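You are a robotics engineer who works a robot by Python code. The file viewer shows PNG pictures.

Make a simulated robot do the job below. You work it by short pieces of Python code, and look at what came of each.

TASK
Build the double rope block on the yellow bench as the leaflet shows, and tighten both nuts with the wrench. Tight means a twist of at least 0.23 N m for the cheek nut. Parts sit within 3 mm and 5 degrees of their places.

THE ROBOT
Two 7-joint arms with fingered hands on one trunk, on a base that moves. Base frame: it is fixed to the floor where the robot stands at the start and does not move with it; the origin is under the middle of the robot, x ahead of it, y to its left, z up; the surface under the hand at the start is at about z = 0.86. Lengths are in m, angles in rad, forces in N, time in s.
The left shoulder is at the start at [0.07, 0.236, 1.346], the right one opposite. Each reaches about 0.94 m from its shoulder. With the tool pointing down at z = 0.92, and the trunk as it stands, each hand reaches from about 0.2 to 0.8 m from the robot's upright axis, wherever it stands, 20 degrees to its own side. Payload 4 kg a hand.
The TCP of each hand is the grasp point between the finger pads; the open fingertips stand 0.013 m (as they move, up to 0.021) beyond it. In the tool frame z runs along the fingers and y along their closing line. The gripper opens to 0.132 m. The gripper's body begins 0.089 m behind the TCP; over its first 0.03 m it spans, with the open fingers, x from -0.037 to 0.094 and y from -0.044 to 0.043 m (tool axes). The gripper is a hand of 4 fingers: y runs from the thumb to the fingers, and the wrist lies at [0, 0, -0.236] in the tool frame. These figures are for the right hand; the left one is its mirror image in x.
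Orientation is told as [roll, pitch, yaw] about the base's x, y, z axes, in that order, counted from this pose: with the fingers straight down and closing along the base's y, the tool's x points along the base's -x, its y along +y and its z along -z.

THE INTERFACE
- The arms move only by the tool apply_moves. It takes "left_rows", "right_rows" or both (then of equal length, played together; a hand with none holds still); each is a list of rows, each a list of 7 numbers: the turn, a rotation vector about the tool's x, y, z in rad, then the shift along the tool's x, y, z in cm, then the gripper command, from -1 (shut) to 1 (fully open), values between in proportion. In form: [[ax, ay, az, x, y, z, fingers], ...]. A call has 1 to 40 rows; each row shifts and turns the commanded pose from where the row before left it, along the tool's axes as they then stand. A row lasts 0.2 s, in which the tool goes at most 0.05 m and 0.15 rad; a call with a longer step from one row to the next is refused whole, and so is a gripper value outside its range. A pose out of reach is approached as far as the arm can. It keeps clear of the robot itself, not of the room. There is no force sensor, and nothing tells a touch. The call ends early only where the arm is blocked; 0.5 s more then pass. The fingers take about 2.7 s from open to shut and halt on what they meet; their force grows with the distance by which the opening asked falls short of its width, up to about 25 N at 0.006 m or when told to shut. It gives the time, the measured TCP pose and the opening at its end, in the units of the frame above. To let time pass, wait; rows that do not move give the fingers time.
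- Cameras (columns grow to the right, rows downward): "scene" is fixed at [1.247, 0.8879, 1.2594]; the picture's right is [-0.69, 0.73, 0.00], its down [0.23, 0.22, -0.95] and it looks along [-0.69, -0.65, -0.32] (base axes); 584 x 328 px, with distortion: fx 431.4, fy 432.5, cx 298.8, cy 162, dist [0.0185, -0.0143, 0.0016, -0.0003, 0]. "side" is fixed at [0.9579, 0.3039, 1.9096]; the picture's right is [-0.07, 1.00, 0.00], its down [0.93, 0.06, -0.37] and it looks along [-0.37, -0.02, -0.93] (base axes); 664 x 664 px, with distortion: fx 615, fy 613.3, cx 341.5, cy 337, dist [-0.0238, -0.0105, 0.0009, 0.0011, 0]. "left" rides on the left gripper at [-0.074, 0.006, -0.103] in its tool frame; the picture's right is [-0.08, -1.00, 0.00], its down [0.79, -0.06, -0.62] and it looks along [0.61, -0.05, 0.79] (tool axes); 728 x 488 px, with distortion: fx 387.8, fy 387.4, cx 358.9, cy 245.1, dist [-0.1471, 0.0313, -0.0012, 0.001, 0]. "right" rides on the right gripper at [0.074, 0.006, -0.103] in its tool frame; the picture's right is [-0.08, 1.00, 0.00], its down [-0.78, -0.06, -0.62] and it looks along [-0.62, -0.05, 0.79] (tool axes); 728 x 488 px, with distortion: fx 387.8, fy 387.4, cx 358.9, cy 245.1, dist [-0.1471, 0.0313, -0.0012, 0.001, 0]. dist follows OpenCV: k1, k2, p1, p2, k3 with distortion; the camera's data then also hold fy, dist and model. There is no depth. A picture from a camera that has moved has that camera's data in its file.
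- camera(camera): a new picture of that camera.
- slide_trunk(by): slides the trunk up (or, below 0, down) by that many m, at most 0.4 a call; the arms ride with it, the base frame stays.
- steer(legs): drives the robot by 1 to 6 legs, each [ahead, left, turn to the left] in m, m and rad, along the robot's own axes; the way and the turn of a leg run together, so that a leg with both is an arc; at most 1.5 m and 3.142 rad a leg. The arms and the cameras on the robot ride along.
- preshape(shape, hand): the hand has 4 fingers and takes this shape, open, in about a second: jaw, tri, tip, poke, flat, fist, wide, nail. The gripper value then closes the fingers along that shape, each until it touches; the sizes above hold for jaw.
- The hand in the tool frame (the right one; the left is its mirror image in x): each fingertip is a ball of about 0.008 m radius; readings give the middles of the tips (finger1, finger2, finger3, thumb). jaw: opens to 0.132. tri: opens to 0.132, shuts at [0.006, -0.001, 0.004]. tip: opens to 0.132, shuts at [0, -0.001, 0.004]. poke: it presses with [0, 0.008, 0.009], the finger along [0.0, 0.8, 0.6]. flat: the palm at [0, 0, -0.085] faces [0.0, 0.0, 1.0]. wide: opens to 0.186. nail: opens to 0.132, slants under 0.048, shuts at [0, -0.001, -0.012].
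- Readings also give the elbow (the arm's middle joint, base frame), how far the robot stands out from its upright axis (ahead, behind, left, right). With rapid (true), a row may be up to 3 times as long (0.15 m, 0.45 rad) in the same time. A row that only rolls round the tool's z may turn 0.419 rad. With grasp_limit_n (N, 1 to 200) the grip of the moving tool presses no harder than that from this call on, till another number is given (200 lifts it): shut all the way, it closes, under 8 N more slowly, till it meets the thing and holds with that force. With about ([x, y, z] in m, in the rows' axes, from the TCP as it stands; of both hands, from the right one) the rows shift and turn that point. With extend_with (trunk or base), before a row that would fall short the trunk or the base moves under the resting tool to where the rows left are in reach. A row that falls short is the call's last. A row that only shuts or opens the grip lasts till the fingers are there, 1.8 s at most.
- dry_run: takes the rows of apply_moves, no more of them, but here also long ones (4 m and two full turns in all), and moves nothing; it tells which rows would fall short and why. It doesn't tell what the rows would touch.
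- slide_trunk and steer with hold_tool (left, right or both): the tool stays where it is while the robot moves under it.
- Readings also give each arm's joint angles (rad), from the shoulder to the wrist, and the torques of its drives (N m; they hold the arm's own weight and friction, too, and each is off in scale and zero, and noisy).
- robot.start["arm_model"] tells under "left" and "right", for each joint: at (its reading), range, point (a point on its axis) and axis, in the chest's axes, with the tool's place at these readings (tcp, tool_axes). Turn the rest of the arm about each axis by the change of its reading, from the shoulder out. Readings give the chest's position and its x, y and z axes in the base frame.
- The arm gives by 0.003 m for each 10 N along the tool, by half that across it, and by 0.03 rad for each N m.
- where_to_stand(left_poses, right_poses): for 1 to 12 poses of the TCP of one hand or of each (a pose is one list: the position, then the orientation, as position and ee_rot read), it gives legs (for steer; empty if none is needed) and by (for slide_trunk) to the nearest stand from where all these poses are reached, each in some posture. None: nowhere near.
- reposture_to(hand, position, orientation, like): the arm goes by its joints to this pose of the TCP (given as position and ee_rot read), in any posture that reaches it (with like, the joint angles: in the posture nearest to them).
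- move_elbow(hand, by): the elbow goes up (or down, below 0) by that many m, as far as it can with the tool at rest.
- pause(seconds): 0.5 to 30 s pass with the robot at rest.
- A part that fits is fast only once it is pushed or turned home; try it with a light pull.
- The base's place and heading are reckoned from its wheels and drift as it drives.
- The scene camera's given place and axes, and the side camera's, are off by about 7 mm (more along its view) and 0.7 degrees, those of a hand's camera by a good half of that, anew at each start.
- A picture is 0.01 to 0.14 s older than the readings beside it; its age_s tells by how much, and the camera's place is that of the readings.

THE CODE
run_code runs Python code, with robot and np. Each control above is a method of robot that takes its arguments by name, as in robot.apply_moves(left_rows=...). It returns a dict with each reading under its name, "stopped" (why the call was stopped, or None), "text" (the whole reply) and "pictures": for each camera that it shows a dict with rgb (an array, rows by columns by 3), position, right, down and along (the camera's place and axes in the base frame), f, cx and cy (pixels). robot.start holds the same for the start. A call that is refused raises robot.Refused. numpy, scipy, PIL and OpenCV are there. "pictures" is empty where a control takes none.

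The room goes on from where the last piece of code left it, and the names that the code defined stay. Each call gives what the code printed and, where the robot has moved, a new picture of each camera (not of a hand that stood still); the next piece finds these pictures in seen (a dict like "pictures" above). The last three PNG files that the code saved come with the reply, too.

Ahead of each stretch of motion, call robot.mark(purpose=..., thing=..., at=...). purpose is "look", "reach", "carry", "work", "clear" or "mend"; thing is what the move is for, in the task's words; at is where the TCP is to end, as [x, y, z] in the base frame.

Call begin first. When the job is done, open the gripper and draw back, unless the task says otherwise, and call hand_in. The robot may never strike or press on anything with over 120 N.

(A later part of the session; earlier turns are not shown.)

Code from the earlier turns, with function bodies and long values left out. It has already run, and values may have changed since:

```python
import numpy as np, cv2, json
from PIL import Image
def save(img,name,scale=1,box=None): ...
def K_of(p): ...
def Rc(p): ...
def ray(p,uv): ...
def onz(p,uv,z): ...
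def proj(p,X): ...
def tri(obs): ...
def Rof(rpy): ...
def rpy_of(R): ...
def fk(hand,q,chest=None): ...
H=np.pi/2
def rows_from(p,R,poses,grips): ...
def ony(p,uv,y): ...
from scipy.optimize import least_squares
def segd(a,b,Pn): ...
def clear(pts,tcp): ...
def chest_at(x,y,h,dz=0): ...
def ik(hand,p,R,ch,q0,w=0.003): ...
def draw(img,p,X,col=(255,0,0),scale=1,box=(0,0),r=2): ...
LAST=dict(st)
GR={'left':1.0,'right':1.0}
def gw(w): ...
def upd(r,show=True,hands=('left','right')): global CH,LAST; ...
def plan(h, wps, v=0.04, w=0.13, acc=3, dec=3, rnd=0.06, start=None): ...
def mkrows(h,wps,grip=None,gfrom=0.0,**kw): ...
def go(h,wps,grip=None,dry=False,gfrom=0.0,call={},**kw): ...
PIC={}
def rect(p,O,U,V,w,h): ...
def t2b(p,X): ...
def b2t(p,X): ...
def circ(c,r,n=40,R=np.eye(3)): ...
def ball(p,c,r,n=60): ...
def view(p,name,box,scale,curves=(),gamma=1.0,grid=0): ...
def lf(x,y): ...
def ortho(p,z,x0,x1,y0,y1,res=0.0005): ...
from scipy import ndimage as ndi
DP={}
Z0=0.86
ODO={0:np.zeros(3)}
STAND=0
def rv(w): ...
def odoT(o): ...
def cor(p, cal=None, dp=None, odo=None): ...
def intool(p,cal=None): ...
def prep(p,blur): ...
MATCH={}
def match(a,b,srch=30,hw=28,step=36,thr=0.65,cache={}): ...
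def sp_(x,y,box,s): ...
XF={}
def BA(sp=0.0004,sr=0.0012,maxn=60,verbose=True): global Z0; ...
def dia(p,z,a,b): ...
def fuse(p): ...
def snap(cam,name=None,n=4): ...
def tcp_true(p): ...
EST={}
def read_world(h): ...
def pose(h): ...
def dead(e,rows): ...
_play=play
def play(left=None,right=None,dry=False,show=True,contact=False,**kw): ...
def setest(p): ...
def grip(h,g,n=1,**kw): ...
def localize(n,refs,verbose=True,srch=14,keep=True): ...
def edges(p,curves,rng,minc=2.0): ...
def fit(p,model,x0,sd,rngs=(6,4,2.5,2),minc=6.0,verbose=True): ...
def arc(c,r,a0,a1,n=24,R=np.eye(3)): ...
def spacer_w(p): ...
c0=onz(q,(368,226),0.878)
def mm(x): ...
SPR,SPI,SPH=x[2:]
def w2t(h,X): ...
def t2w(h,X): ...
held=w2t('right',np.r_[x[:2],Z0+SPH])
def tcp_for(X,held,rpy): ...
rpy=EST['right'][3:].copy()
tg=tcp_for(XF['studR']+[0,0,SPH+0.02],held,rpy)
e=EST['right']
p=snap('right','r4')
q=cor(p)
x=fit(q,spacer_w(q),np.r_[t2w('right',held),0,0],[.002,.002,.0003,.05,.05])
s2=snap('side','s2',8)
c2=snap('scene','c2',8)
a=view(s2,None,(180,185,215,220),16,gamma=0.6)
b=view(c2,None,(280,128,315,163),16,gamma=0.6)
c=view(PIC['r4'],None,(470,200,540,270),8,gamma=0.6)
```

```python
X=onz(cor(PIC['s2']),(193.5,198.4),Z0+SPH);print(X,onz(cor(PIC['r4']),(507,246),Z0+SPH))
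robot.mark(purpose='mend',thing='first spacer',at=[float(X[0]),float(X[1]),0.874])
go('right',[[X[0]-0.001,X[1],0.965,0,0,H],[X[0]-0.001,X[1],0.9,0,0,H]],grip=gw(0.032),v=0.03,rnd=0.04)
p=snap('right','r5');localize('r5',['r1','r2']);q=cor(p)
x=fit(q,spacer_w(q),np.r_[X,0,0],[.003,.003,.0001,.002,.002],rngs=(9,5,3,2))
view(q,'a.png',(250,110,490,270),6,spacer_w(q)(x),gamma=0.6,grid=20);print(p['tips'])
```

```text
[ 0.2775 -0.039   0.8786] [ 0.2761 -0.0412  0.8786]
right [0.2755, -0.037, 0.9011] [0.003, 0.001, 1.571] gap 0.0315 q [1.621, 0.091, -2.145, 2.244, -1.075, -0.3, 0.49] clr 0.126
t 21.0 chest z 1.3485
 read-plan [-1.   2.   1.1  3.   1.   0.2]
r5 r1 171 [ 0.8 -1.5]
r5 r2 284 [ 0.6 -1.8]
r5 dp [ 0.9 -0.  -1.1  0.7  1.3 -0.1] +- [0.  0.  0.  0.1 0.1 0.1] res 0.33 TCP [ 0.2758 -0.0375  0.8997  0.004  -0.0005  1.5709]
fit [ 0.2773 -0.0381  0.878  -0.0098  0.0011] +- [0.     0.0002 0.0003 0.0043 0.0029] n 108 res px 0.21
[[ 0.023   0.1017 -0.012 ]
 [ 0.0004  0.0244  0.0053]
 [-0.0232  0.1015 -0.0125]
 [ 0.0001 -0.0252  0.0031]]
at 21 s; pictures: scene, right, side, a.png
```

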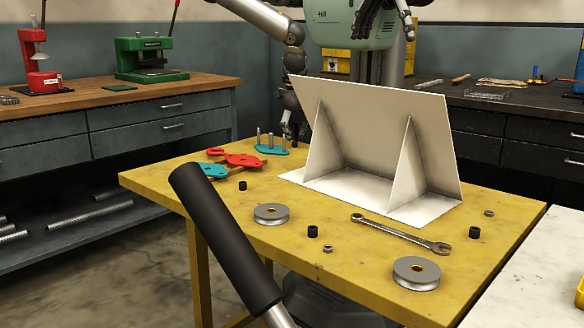

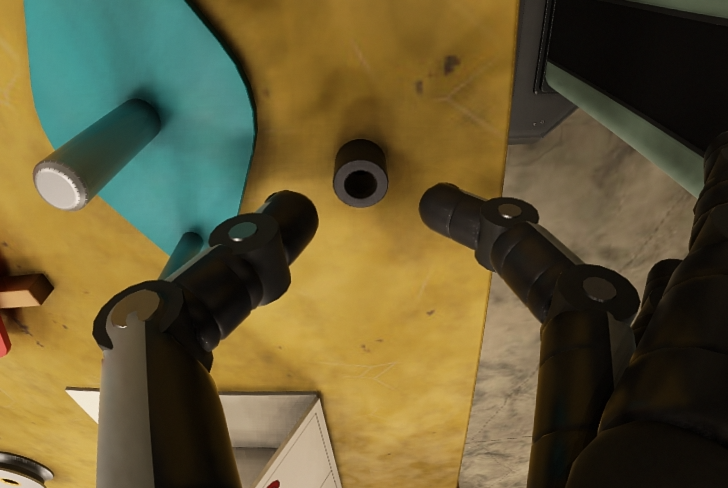

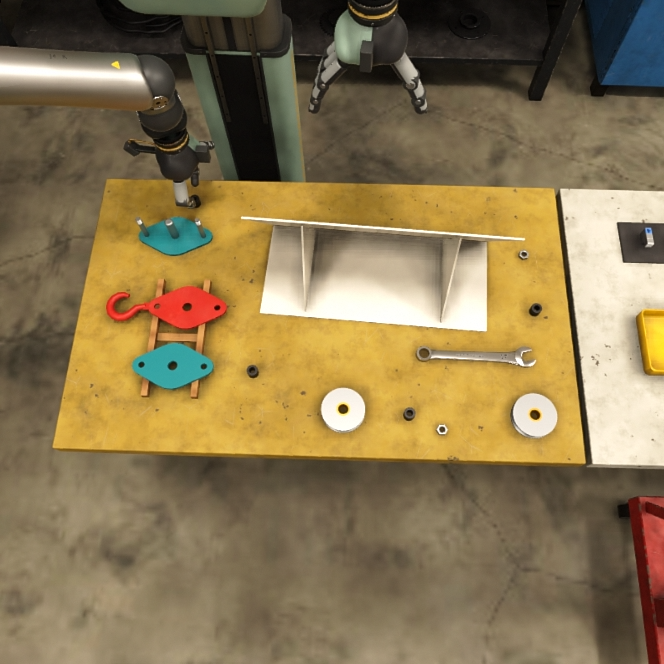

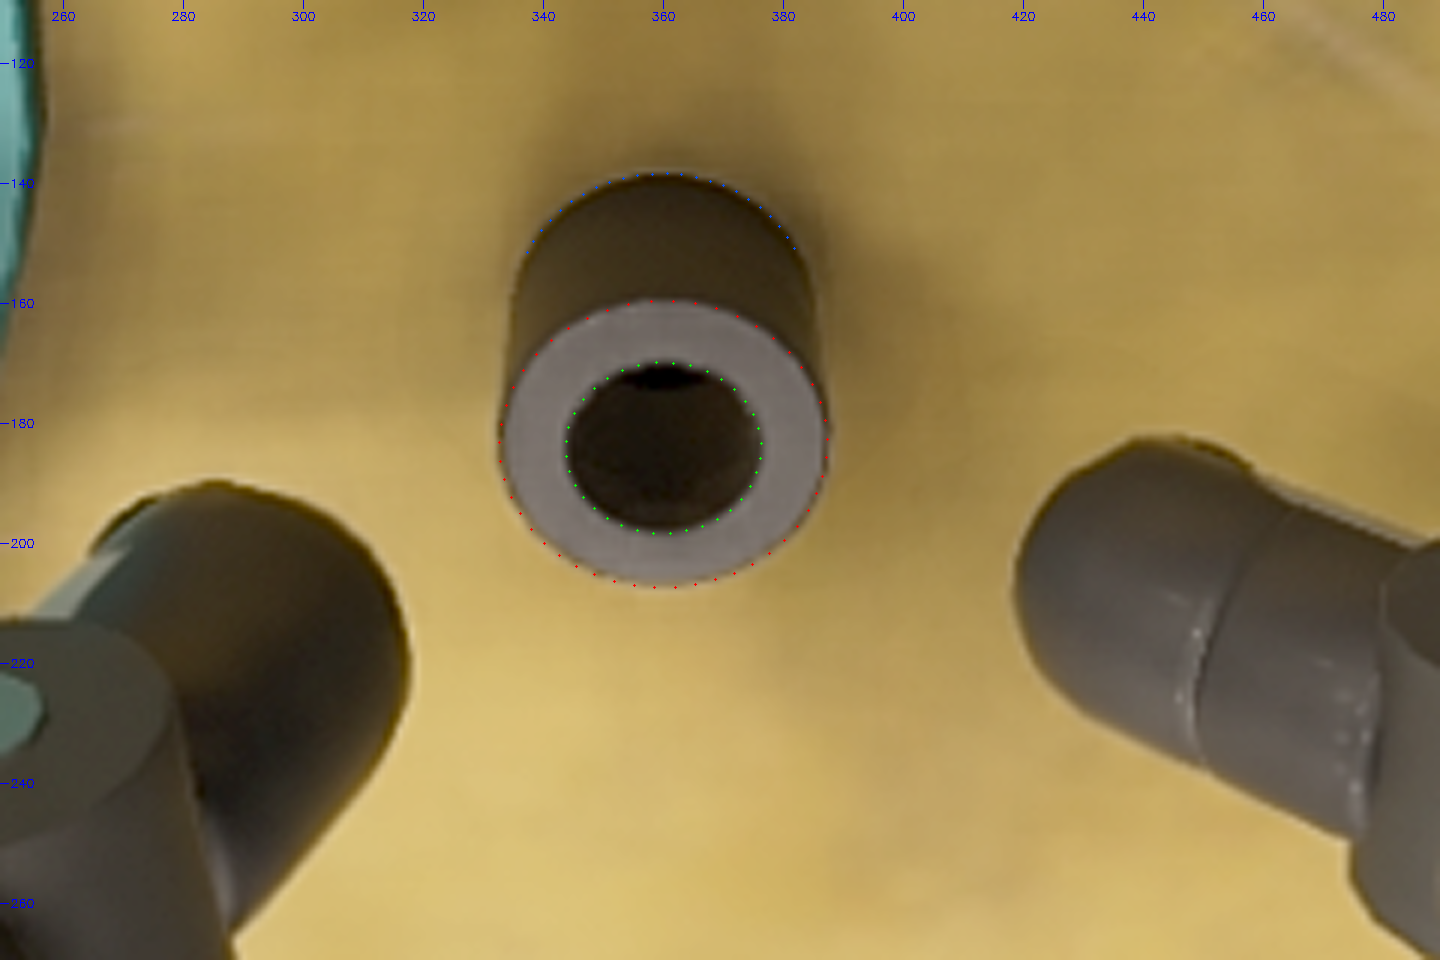

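```python
go('right',[[0.278,-0.0379,0.8742,0,0,H]],v=0.012,acc=1,dec=2)
grip('right',-1,grasp_limit_n=4)
p=snap('right','r6');print(p['tips']);localize('r6',['r2','r5'],keep=False);q=cor(p)
x=fit(q,spacer_w(q),np.r_[0.2773,-0.038,Z0+SPH,0,0],[.003,.003,.0001,.02,.02]);held=w2t('right',x[:3]);print(held)
a=view(q,None,(290,160,450,270),5,gamma=0.6,grid=20)
if LAST['right_finger_gap']>0.012:
    e=EST['right'];go('right',[e+[0,0,0.006,0,0,0]],v=0.003,acc=0,dec=0)
    p=snap('right','r7');print(p['tips']);q=cor(p)
    b=view(q,None,(290,160,450,270),5,gamma=0.6,grid=20);Image.fromarray(np.hstack([a,b])).save('a.png')
```

```text
right [0.2761, -0.0384, 0.8752] [0.003, -0.001, 1.571] gap 0.0315 q [1.566, 0.089, -2.187, 2.187, -1.047, -0.347, 0.436] clr 0.123
t 22.3 chest z 1.3485
 read-plan [-1.9 -0.5  1.   3.  -1.   0.2]
right [0.2762, -0.0384, 0.8753] [0.003, -0.001, 1.569] gap 0.0149 q [1.566, 0.089, -2.187, 2.187, -1.047, -0.347, 0.436] clr 0.123
t 23.8 chest z 1.3485
 read-plan [-1.  -0.3  0.7  1.8 -0.6 -1.9]
[[ 0.0232  0.0937 -0.0054]
 [ 0.0001  0.0154  0.0059]
 [-0.0225  0.094  -0.0061]
 [ 0.0007 -0.0168  0.0029]]
r6 r2 192 [ 0.4 -2.6]
r6 r5 192 [ 0.4 -2.7]
r6 dp [ 0.7  0.  -1.4  0.1  0.   0.3] +- [0.  0.  0.  0.1 0.1 0.2] res 0.39 TCP [ 0.2775 -0.0384  0.8742  0.0031 -0.0008  1.5704]
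fit [ 0.2766 -0.038   0.8782 -0.0045 -0.0182] +- [0.     0.0001 0.0002 0.0037 0.0051] n 112 res px 0.33
[-0.0004  0.0009 -0.004 ]
right [0.2771, -0.0373, 0.8807] [0.003, -0.001, 1.569] gap 0.0147 q [1.576, 0.094, -2.178, 2.199, -1.054, -0.339, 0.445] clr 0.123
t 24.7 chest z 1.3485
 read-plan [-0.4  1.1  0.5 -0.1 -0.2 -1.4]
[[ 0.023   0.0881 -0.0015]
 [ 0.0001  0.0154  0.0059]
 [-0.023   0.0879 -0.001 ]
 [ 0.0007 -0.0168  0.0029]]
at 25 s; pictures: scene, right, side, a.png
```

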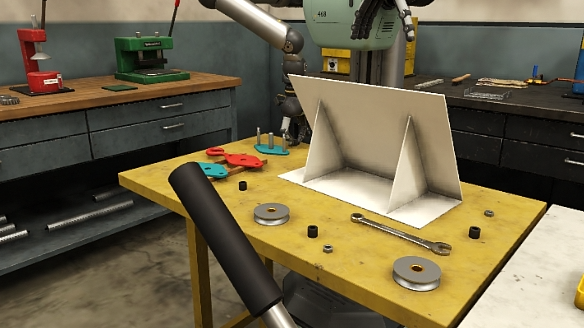

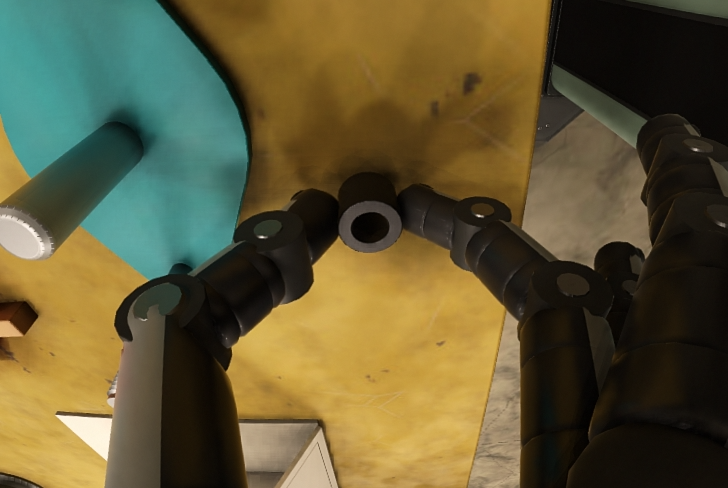

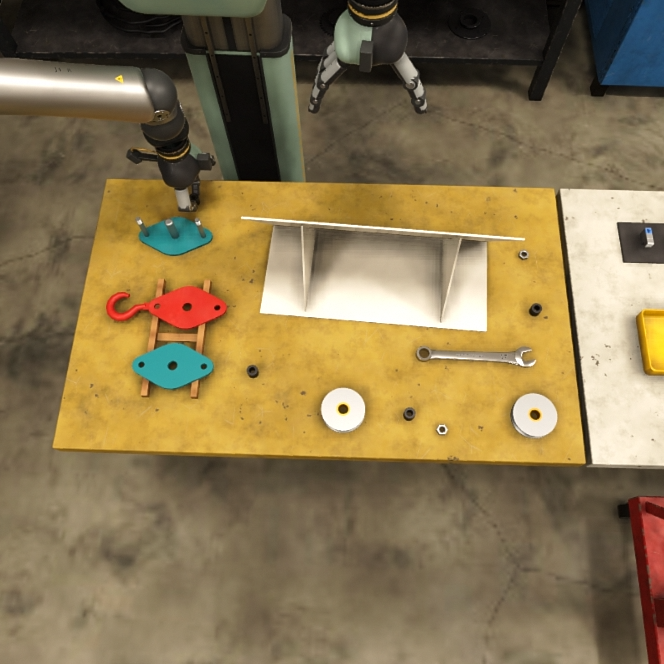

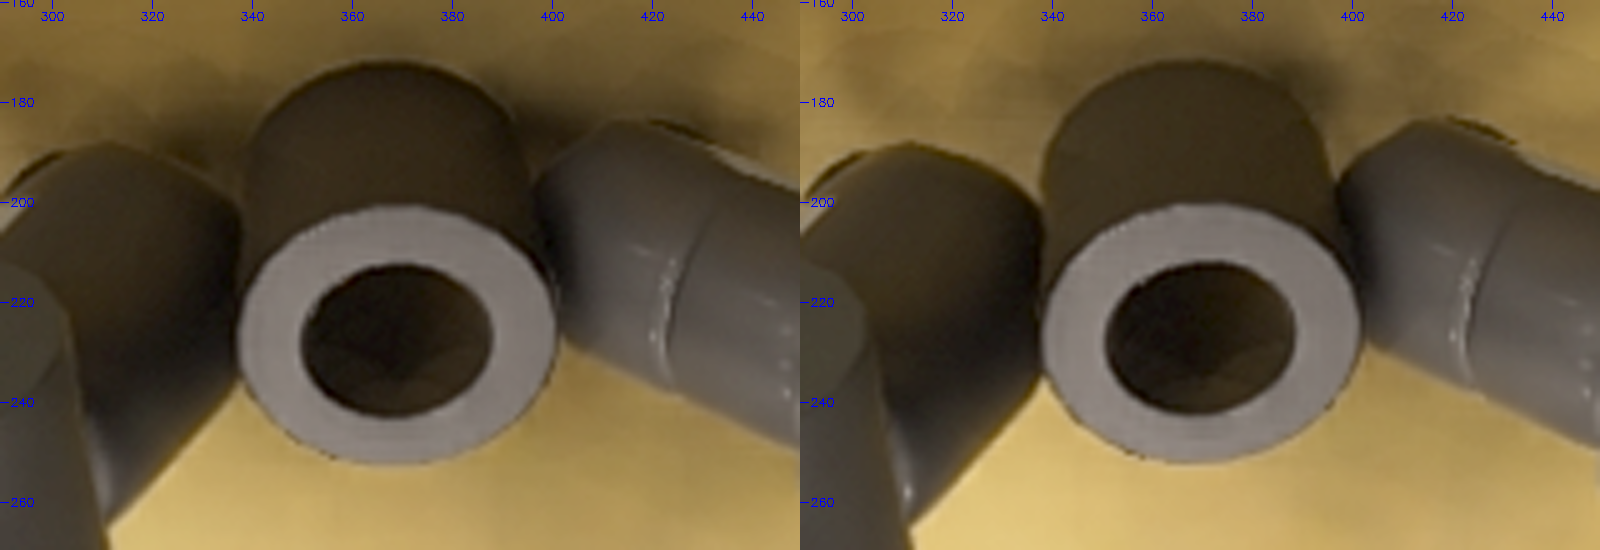

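```python
def spacer_t(q):
    def m(x):
        R=rv([x[3],x[4],0]);c=x[:3];d=q['position']-c;a=np.arctan2(d[1],d[0])
        return[circ(c,SPR,48,R),circ(c,SPI,36,R),arc(c+SPH*R[:,2],SPR,a-1.1,a+1.1,24,R)]
    return m
def inhand(p,x0,zsd=0.0003):
    q=intool(p);return fit(q,spacer_t(q),x0,[.003,.003,zsd,.1,.1],rngs=(8,5,3,2))
x6=inhand(PIC['r6'],np.r_[held,0,0]);x7=inhand(PIC['r7'],x6)
upd(robot.pause(seconds=1.5),hands=('right',));p=snap('right','r8');print(p['tips']);x8=inhand(p,x7)
q=intool(p);view(q,'a.png',(290,160,450,270),6,spacer_t(q)(x8),gamma=0.6,grid=20)
```

```text
fit [-0.0004  0.0009 -0.0039  0.0222  0.0067] +- [0.0001 0.     0.0002 0.0051 0.0038] n 112 res px 0.35
fit [-0.0003  0.0011 -0.0039  0.036   0.006 ] +- [0.0001 0.     0.0002 0.0052 0.0036] n 112 res px 0.1
right [0.2769, -0.0373, 0.8805] [0.003, -0.001, 1.571] gap 0.0147 q [1.576, 0.093, -2.178, 2.199, -1.054, -0.339, 0.443] clr 0.123
t 26.2 chest z 1.3485
[[ 0.023   0.0881 -0.0015]
 [ 0.0001  0.0154  0.0059]
 [-0.023   0.0879 -0.001 ]
 [ 0.0007 -0.0168  0.0029]]
fit [-0.0003  0.0011 -0.0039  0.04    0.0047] +- [0.0001 0.     0.0002 0.0054 0.0036] n 110 res px 0.07
at 26 s; pictures: scene, side, a.png
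```

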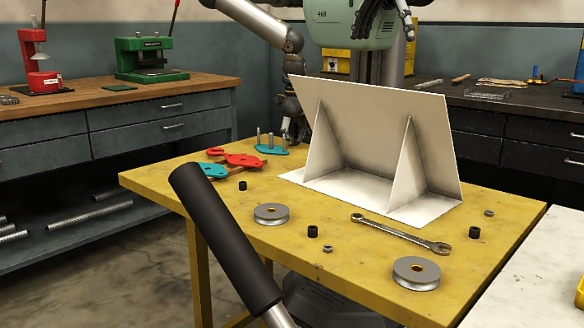

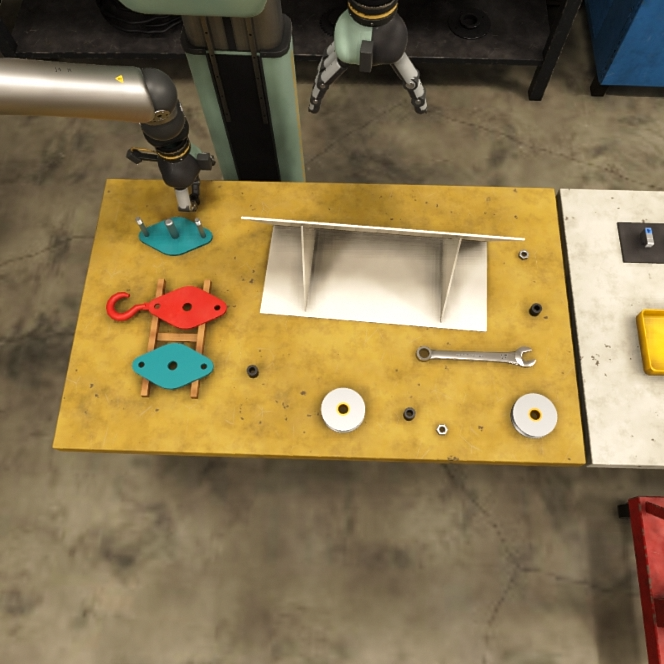

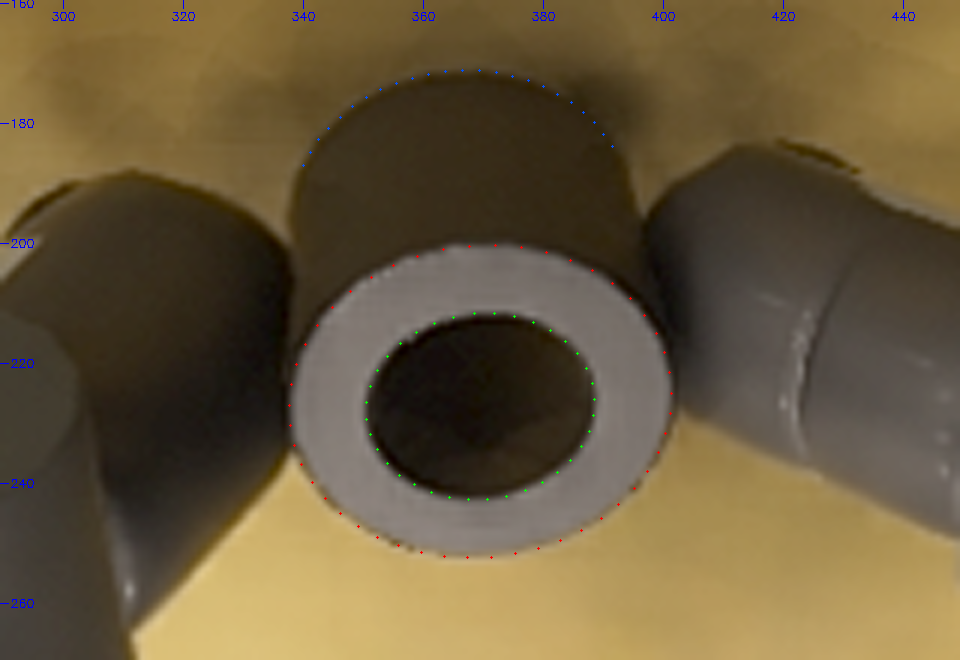

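```python
def level(xs,yaw): return rpy_of(Rof([0,0,yaw])@rv([xs[3],xs[4],0]).T)
def bottom(xs,Hh): return xs[:3]+Hh*rv([xs[3],xs[4],0])[:,2]
rpy=level(x8,H);tg=tcp_for(XF['studR']+[0,0,0.012],bottom(x8,SPH),rpy);print(tg)
robot.mark(purpose='carry',thing='first spacer',at=[float(v) for v in tg[:3]-[0,0,0.071]])
e=EST['right']
go('right',[np.r_[e[:2],0.962,e[3:]],np.r_[tg[:2],0.962,rpy],tg],v=0.02,rnd=0.03)
p=snap('right','r9');localize('r9',['r1','r4'],keep=False);q=cor(p)
x9=inhand(p,x8);print('bottom',t2w('right',bottom(x9,SPH)),XF['studR'])
view(q,'a.png',(290,100,450,270),6,[t2w('right',c) for c in spacer_t(intool(p))(x9)]+[circ(XF['studR'],0.0042)],gamma=0.6,grid=20)
```

```text
[ 0.3594 -0.1229  0.9517  0.04   -0.0047  1.5707]
right [0.3603, -0.1222, 0.9533] [0.032, -0.002, 1.569] gap 0.0156 q [1.817, 0.471, -2.147, 2.255, -1.066, -0.079, 0.12] clr 0.2
t 29.3 chest z 1.3436
 read-plan [ 0.9  0.7  1.6 -8.   2.7 -1.7]
r9 r1 349 [-0.7 -2.1]
r9 r4 402 [-0.8 -2. ]
r9 dp [-0.3 -0.5 -1.2  0.7  1.2  1.1] +- [0.  0.  0.  0.1 0.  0.1] res 0.44 TCP [ 0.3605 -0.1234  0.9525  0.0324 -0.0024  1.5709]
fit [-0.0005  0.0002 -0.0038 -0.0026  0.0074] +- [0.0001 0.     0.0002 0.0048 0.0039] n 112 res px 0.33
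bottom [ 0.3597 -0.123   0.9381] [ 0.3584 -0.1225  0.9253]
at 29 s; pictures: scene, right, side, a.png
```

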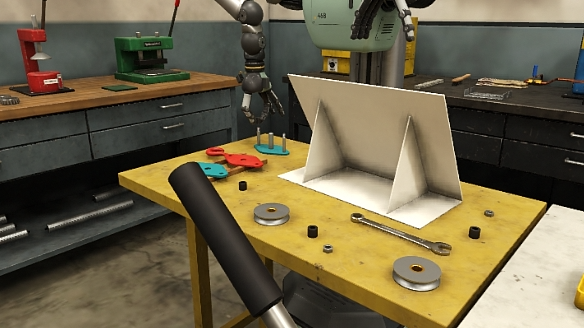

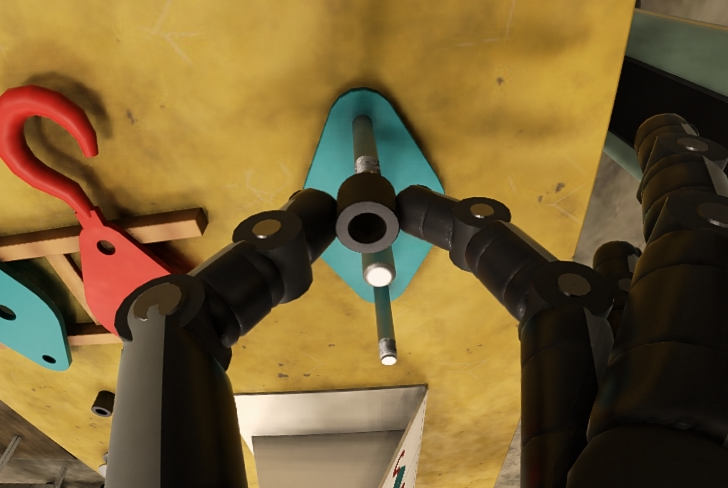

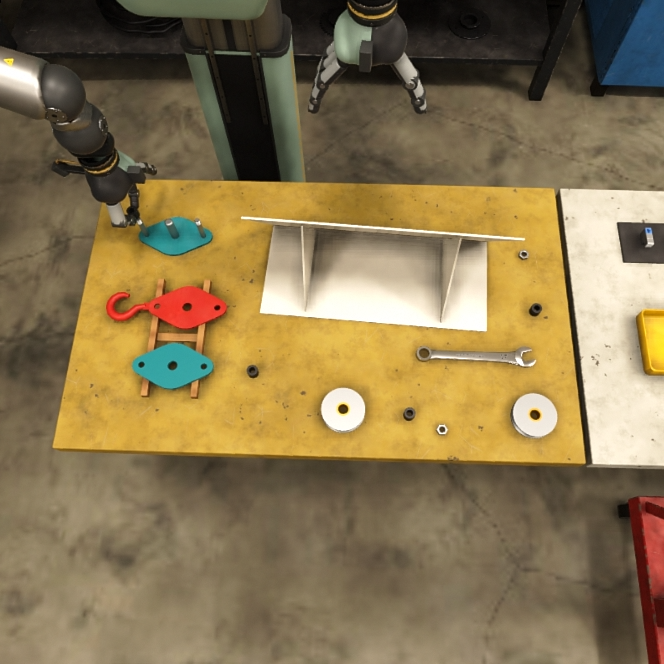

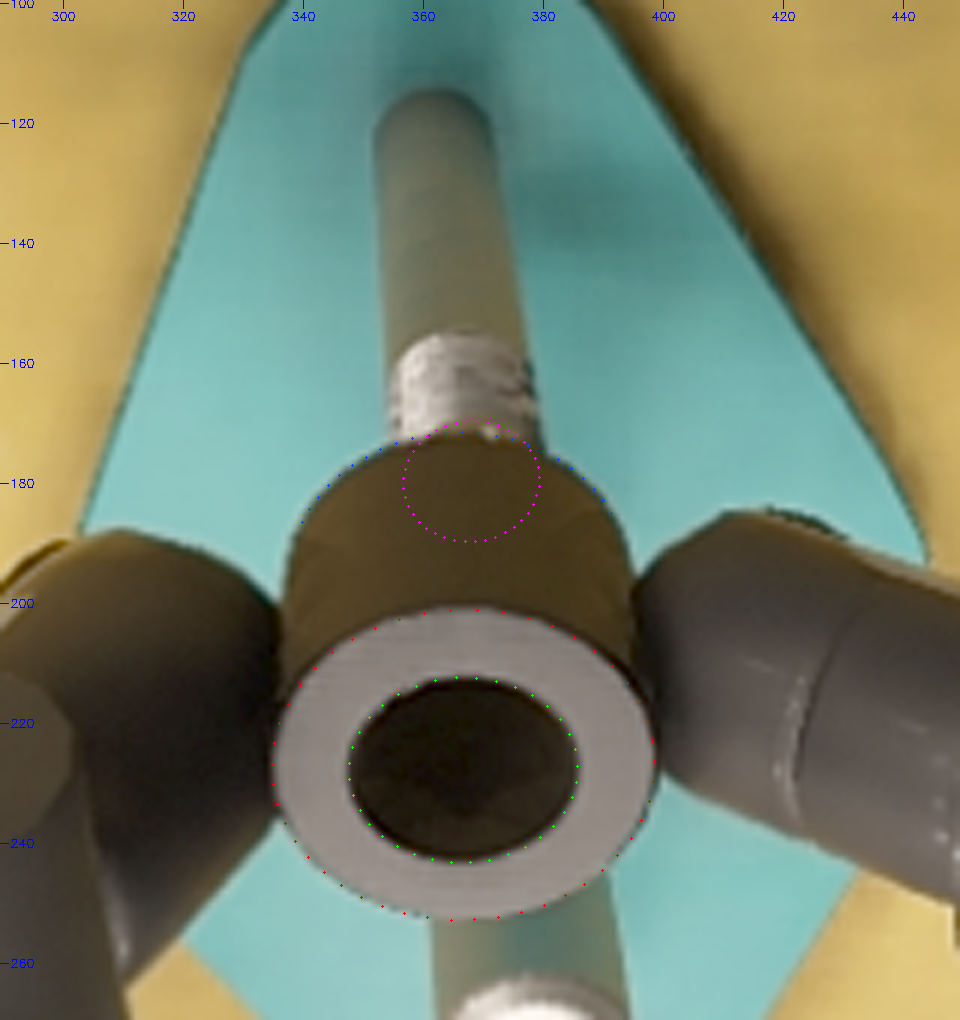

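```python
def refs(h,k=2,exclude=()):
    # reference pictures whose view lies nearest
    e=EST.get(h,read_world(h));c=[]
    for n in REFS:
        q=cor(PIC[n]);c.append((np.linalg.norm(onz(q,(364,150),Z0)[:2]-e[:2])+0.3*abs(q['position'][2]-1.08),n))
    return[n for _,n in sorted(c)[:k]]
REFS=['r1','r2','r4']
def look(h,name,keep=False,rf=None):
    p=snap(h,name);localize(name,rf or refs(h),keep=keep);return p
rpy=np.array([0,0,H]);tg=tcp_for(XF['studR']+[0,0,0.003],bottom(x9,SPH),rpy)
go('right',[tg],v=0.005,w=0.02,acc=1,dec=1)
p=look('right','r10');x10=inhand(p,x9);print('bottom',t2w('right',bottom(x10,SPH)),XF['studR'])
```

```text
right [0.3576, -0.1227, 0.9442] [0.005, 0.0, 1.571] gap 0.0156 q [1.794, 0.464, -2.161, 2.262, -1.061, -0.138, 0.131] clr 0.201
t 30.6 chest z 1.3436
 read-plan [-1.1  0.2  1.5  5.   0.   0.2]
r10 r4 368 [ 1.1 -0.6]
r10 r1 319 [ 1.2 -0.6]
r10 dp [ 1.1 -0.5 -0.3  0.6  0.3 -0.5] +- [0.  0.  0.  0.1 0.  0.1] res 0.45 TCP [ 0.359  -0.1238  0.9433  0.0061 -0.0022  1.5709]
fit [-0.0006 -0.0001 -0.0037 -0.0197  0.0047] +- [0.0001 0.     0.0002 0.0049 0.0037] n 110 res px 0.18
bottom [ 0.3587 -0.1233  0.9287] [ 0.3584 -0.1225  0.9253]
at 31 s; pictures: scene, right, side
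```

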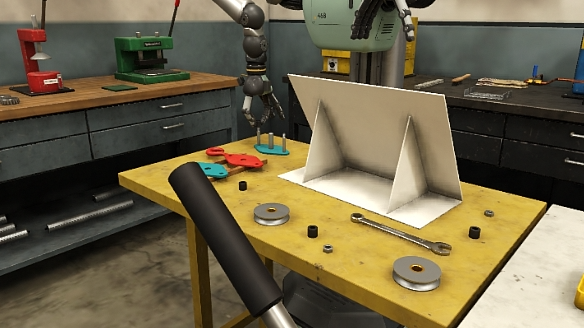

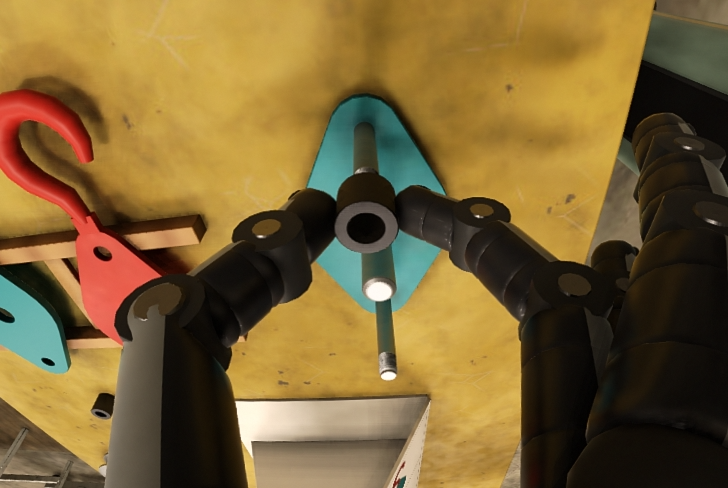

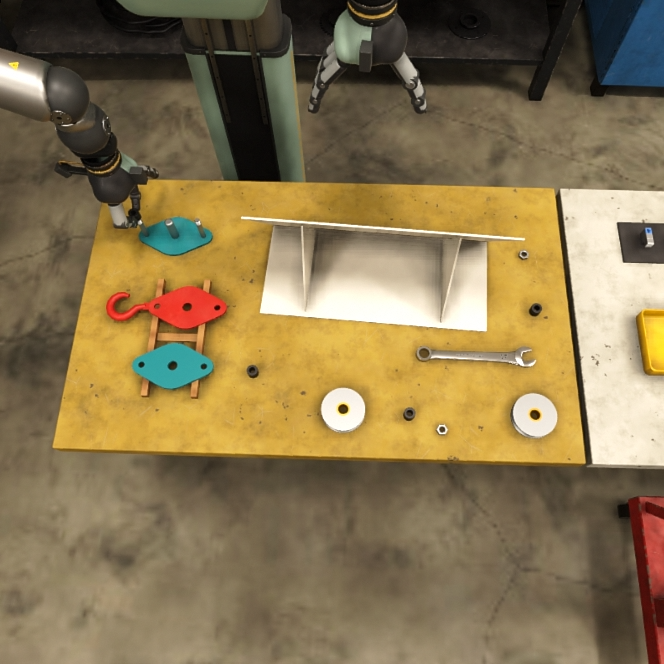

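```python
rpy=EST['right'][3:].copy();b=bottom(x10,SPH)
go('right',[tcp_for(XF['studR']+[0,0.0002,0.0015],b,rpy),tcp_for(XF['studR']+[0,0.0002,-0.016],b,rpy)],v=0.004,acc=1,dec=0,rnd=0.0005)
p=look('right','r11');x11=inhand(p,x10);print('bottom',t2w('right',bottom(x11,SPH)),XF['studR'])
view(cor(p),'a.png',(290,120,450,270),6,[circ(XF['studR'],0.0042)],gamma=0.6,grid=20)
```

```text
right [0.3589, -0.1232, 0.9244] [0.009, -0.001, 1.571] gap 0.0149 q [1.747, 0.452, -2.18, 2.229, -1.042, -0.18, 0.108] clr 0.201
t 32.1 chest z 1.3436
 read-plan [ 0.2 -0.3  0.6  2.9  1.2  0.1]
r11 r4 315 [-0.3 -0.6]
r11 r1 272 [ 0.  -1.1]
r11 dp [-0.3  0.3 -1.   0.5 -1.4  0.5] +- [0.  0.  0.  0.1 0.  0.1] res 0.44 TCP [ 0.3585 -0.123   0.9231  0.0069 -0.0019  1.571 ]
fit [-0.0004  0.0006 -0.0037  0.0077 -0.0121] +- [0.0001 0.     0.0002 0.0045 0.0036] n 113 res px 0.28
bottom [ 0.358  -0.1223  0.9085] [ 0.3584 -0.1225  0.9253]
at 32 s; pictures: scene, right, side, a.png
```

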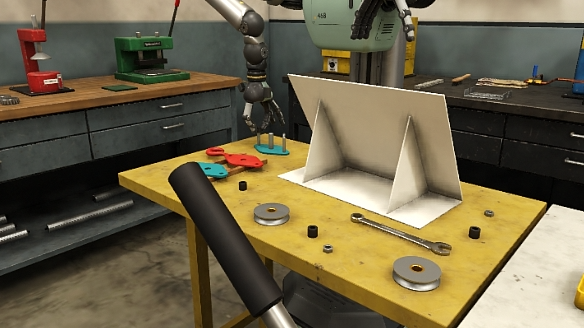

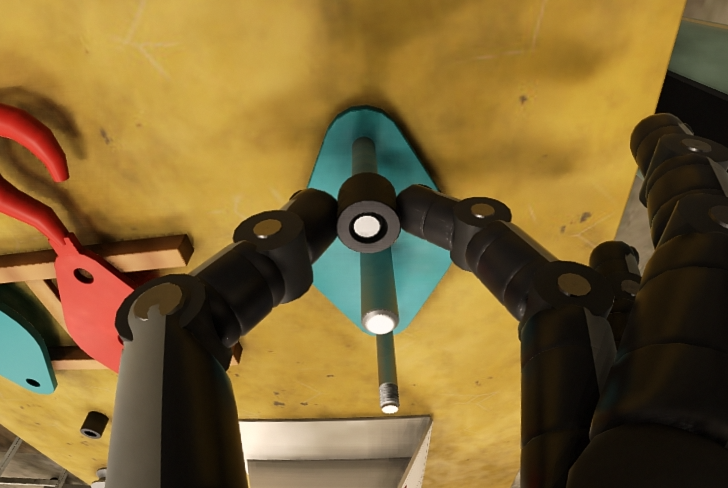

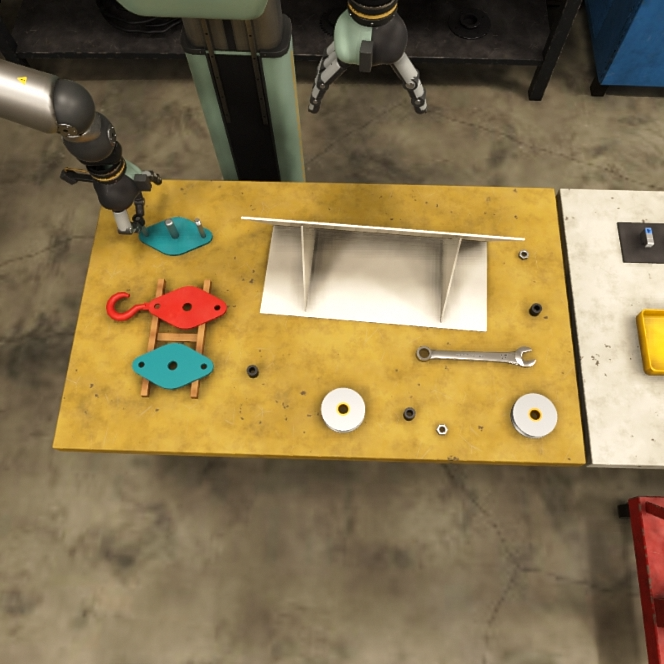

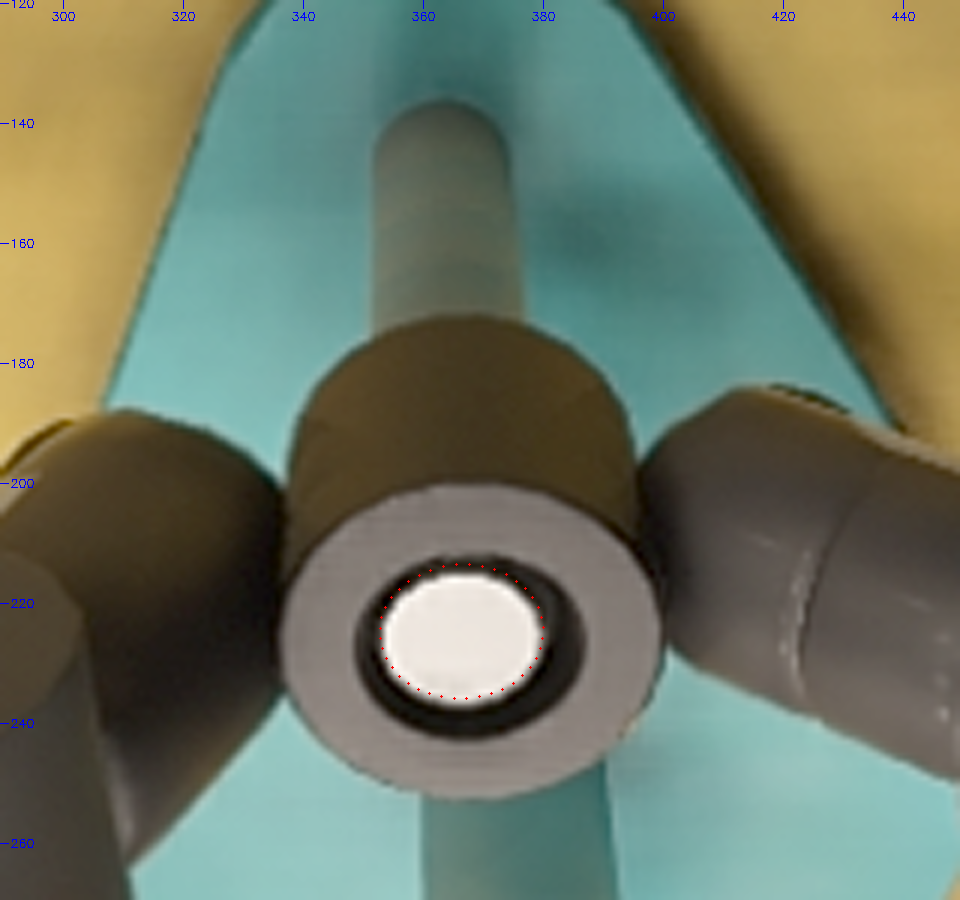

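```python
q=cor(PIC['r4'])
def mb(x):
    c=np.r_[XF['studR'][:2],x[0]];d=q['position']-c;a=np.arctan2(d[1],d[0]);return[arc(c,x[1],a-1.2,a+1.2)]
zb=fit(q,mb,[0.8655,0.0047],[0.003,0.0002])
ZP=float(np.clip(zb[0],0.864,0.867));b=bottom(x11,SPH);rpy=EST['right'][3:].copy()
go('right',[tcp_for(np.r_[XF['studR'][:2],ZP+0.0003],b,rpy)],v=0.012,acc=1,dec=3)
p=look('right','r12');x12=inhand(p,x11);print('bottom',t2w('right',bottom(x12,SPH)),XF['studR'])
X2=onz(cor(PIC['r0']),(539.5,135),Z0+SPH);print(X2,onz(cor(PIC['s1']),(252,370),Z0+SPH))
view(cor(p),'a.png',(290,120,450,330),5,gamma=0.6,grid=20)
```

```text
fit [0.8667 0.0049] +- [0.0008 0.0002] n 26 res px 0.01
right [0.3582, -0.1225, 0.8821] [0.001, -0.007, 1.571] gap 0.0149 q [1.642, 0.426, -2.236, 2.142, -0.979, -0.269, 0.04] clr 0.201
t 33.6 chest z 1.3484
 read-plan [-0.7  0.7  0.5 -5.9 -5.1 -0. ]
r12 r4 167 [-0.2 -2.9]
r12 r1 135 [ 0.1 -2.9]
r12 dp [ 0.5  0.1 -1.1 -0.7  1.2 -0.8] +- [0.  0.  0.1 0.2 0.1 0.1] res 0.41 TCP [ 0.3587 -0.1227  0.8811  0.0025 -0.0048  1.571 ]
fit [-0.0003  0.0006 -0.0039  0.0083 -0.0033] +- [0.0002 0.     0.0003 0.0061 0.0042] n 87 res px 0.38
bottom [ 0.3582 -0.1223  0.8667] [ 0.3584 -0.1225  0.9253]
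[0.6255 0.1206 0.8786] [0.6276 0.122  0.8786]
at 34 s; pictures: scene, right, side, a.png
```

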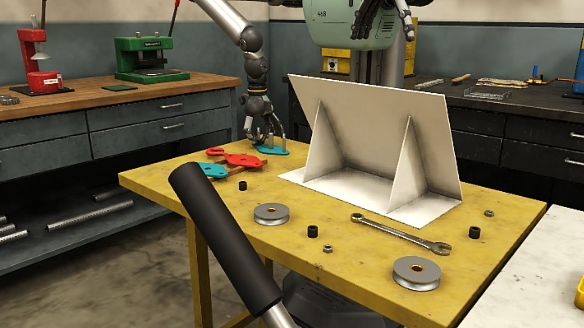

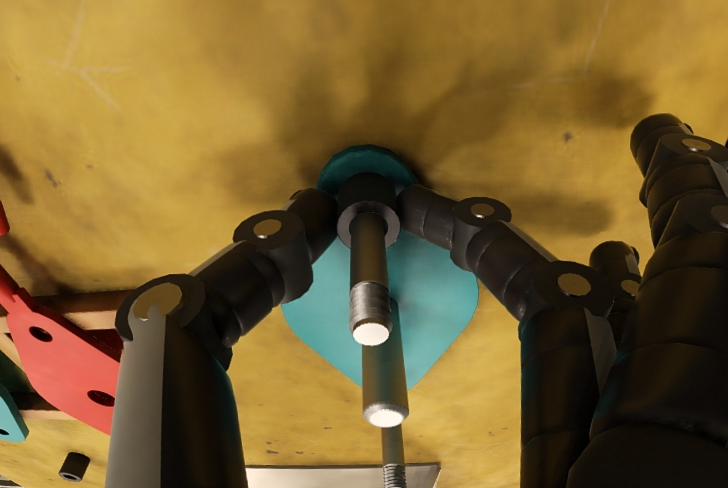

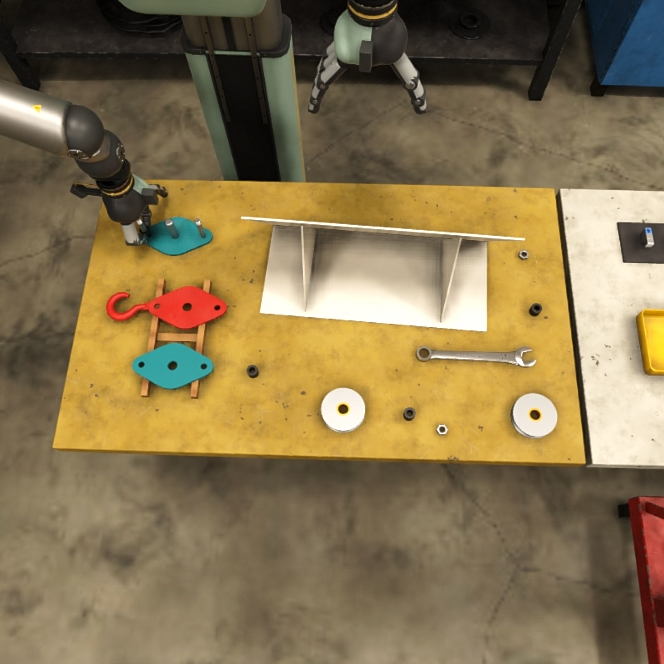

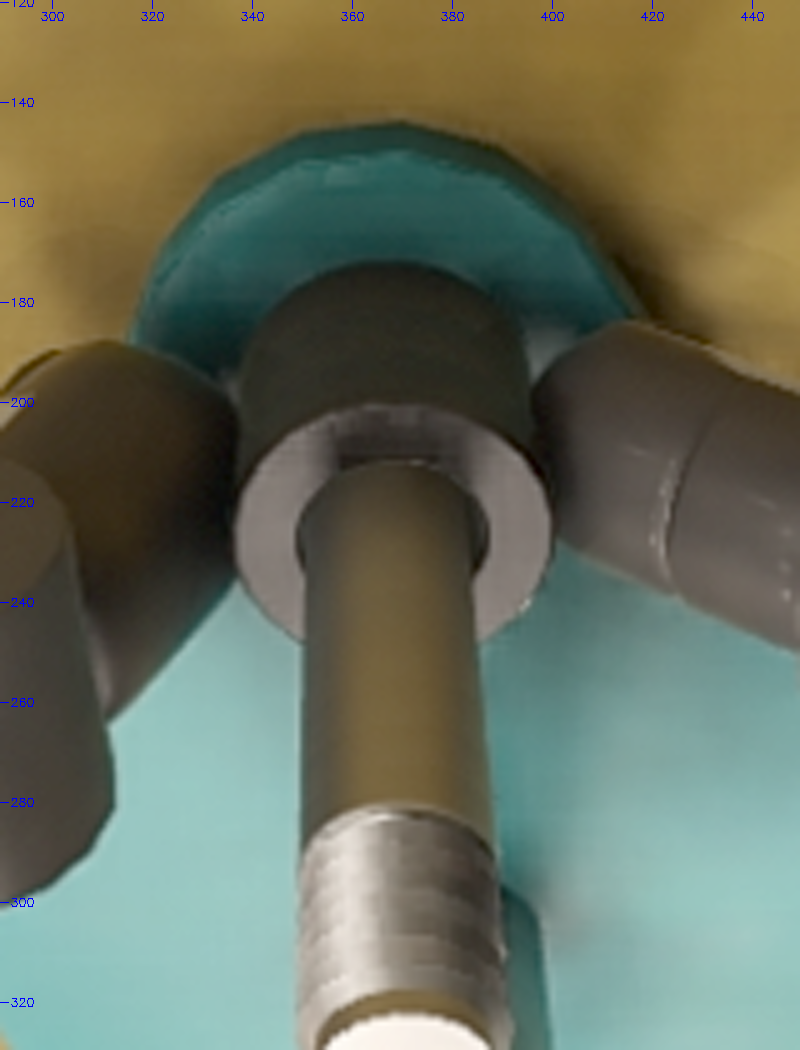

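```python
def release(h,w,down=0.0):
    rows=([[0,0,0,0,0,down*100,GR[h]]] if down else[])+[[0.]*6+[gw(w)]]
    return play(**{h:rows},show=False)
robot.mark(purpose='clear',thing='first spacer',at=[0.3587,-0.1227,0.96])
release('right',0.032,0.001);print(LAST['right_finger_gap'])
X2=np.array([0.626,0.121,Z0+SPH]);e=EST['right']
robot.mark(purpose='reach',thing='second spacer',at=[0.6265,0.121,0.8742])
wp=[np.r_[e[:2],0.975,0,0,H],[X2[0]+0.0007,X2[1],0.96,0,0,H],[X2[0]+0.0007,X2[1],0.902,0,0,H]]
r=go('right',wp,rnd=0.03,dry=True)
if 'every row is in reach' in r['text']:
    go('right',wp,rnd=0.03)
    p=look('right','r13',rf=['r0','s1'],keep=True);q=cor(p)
    x=fit(q,spacer_w(q),np.r_[X2,0,0],[.003,.003,.0001,.002,.002],rngs=(9,5,3,2))
    view(q,'a.png',(250,110,490,270),5,spacer_w(q)(x),gamma=0.6,grid=20)
```

```text
0.0291
16 right hand would fall short: row 13, 14, 15 (row 13: joint 2 at its end (1 is at the shoulder); short by 0.016 m and 0.0 rad; no clear posture reaches the last pose from here; it does with the base 0.1 m ahead and 0.0 to the left; it does with the tool turned by [0.0, -0.262, 0.0] rad about the base axes; with extend_with the robot looks for a place from which the rows are in reach)
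right fingertips at the last pose, as now bent (base frame): [[0.527, 0.099, 0.912], [0.603, 0.122, 0.896], [0.527, 0.145, 0.912], [0.653, 0.122, 0.898]]
at 35 s; pictures: scene, right, side
```

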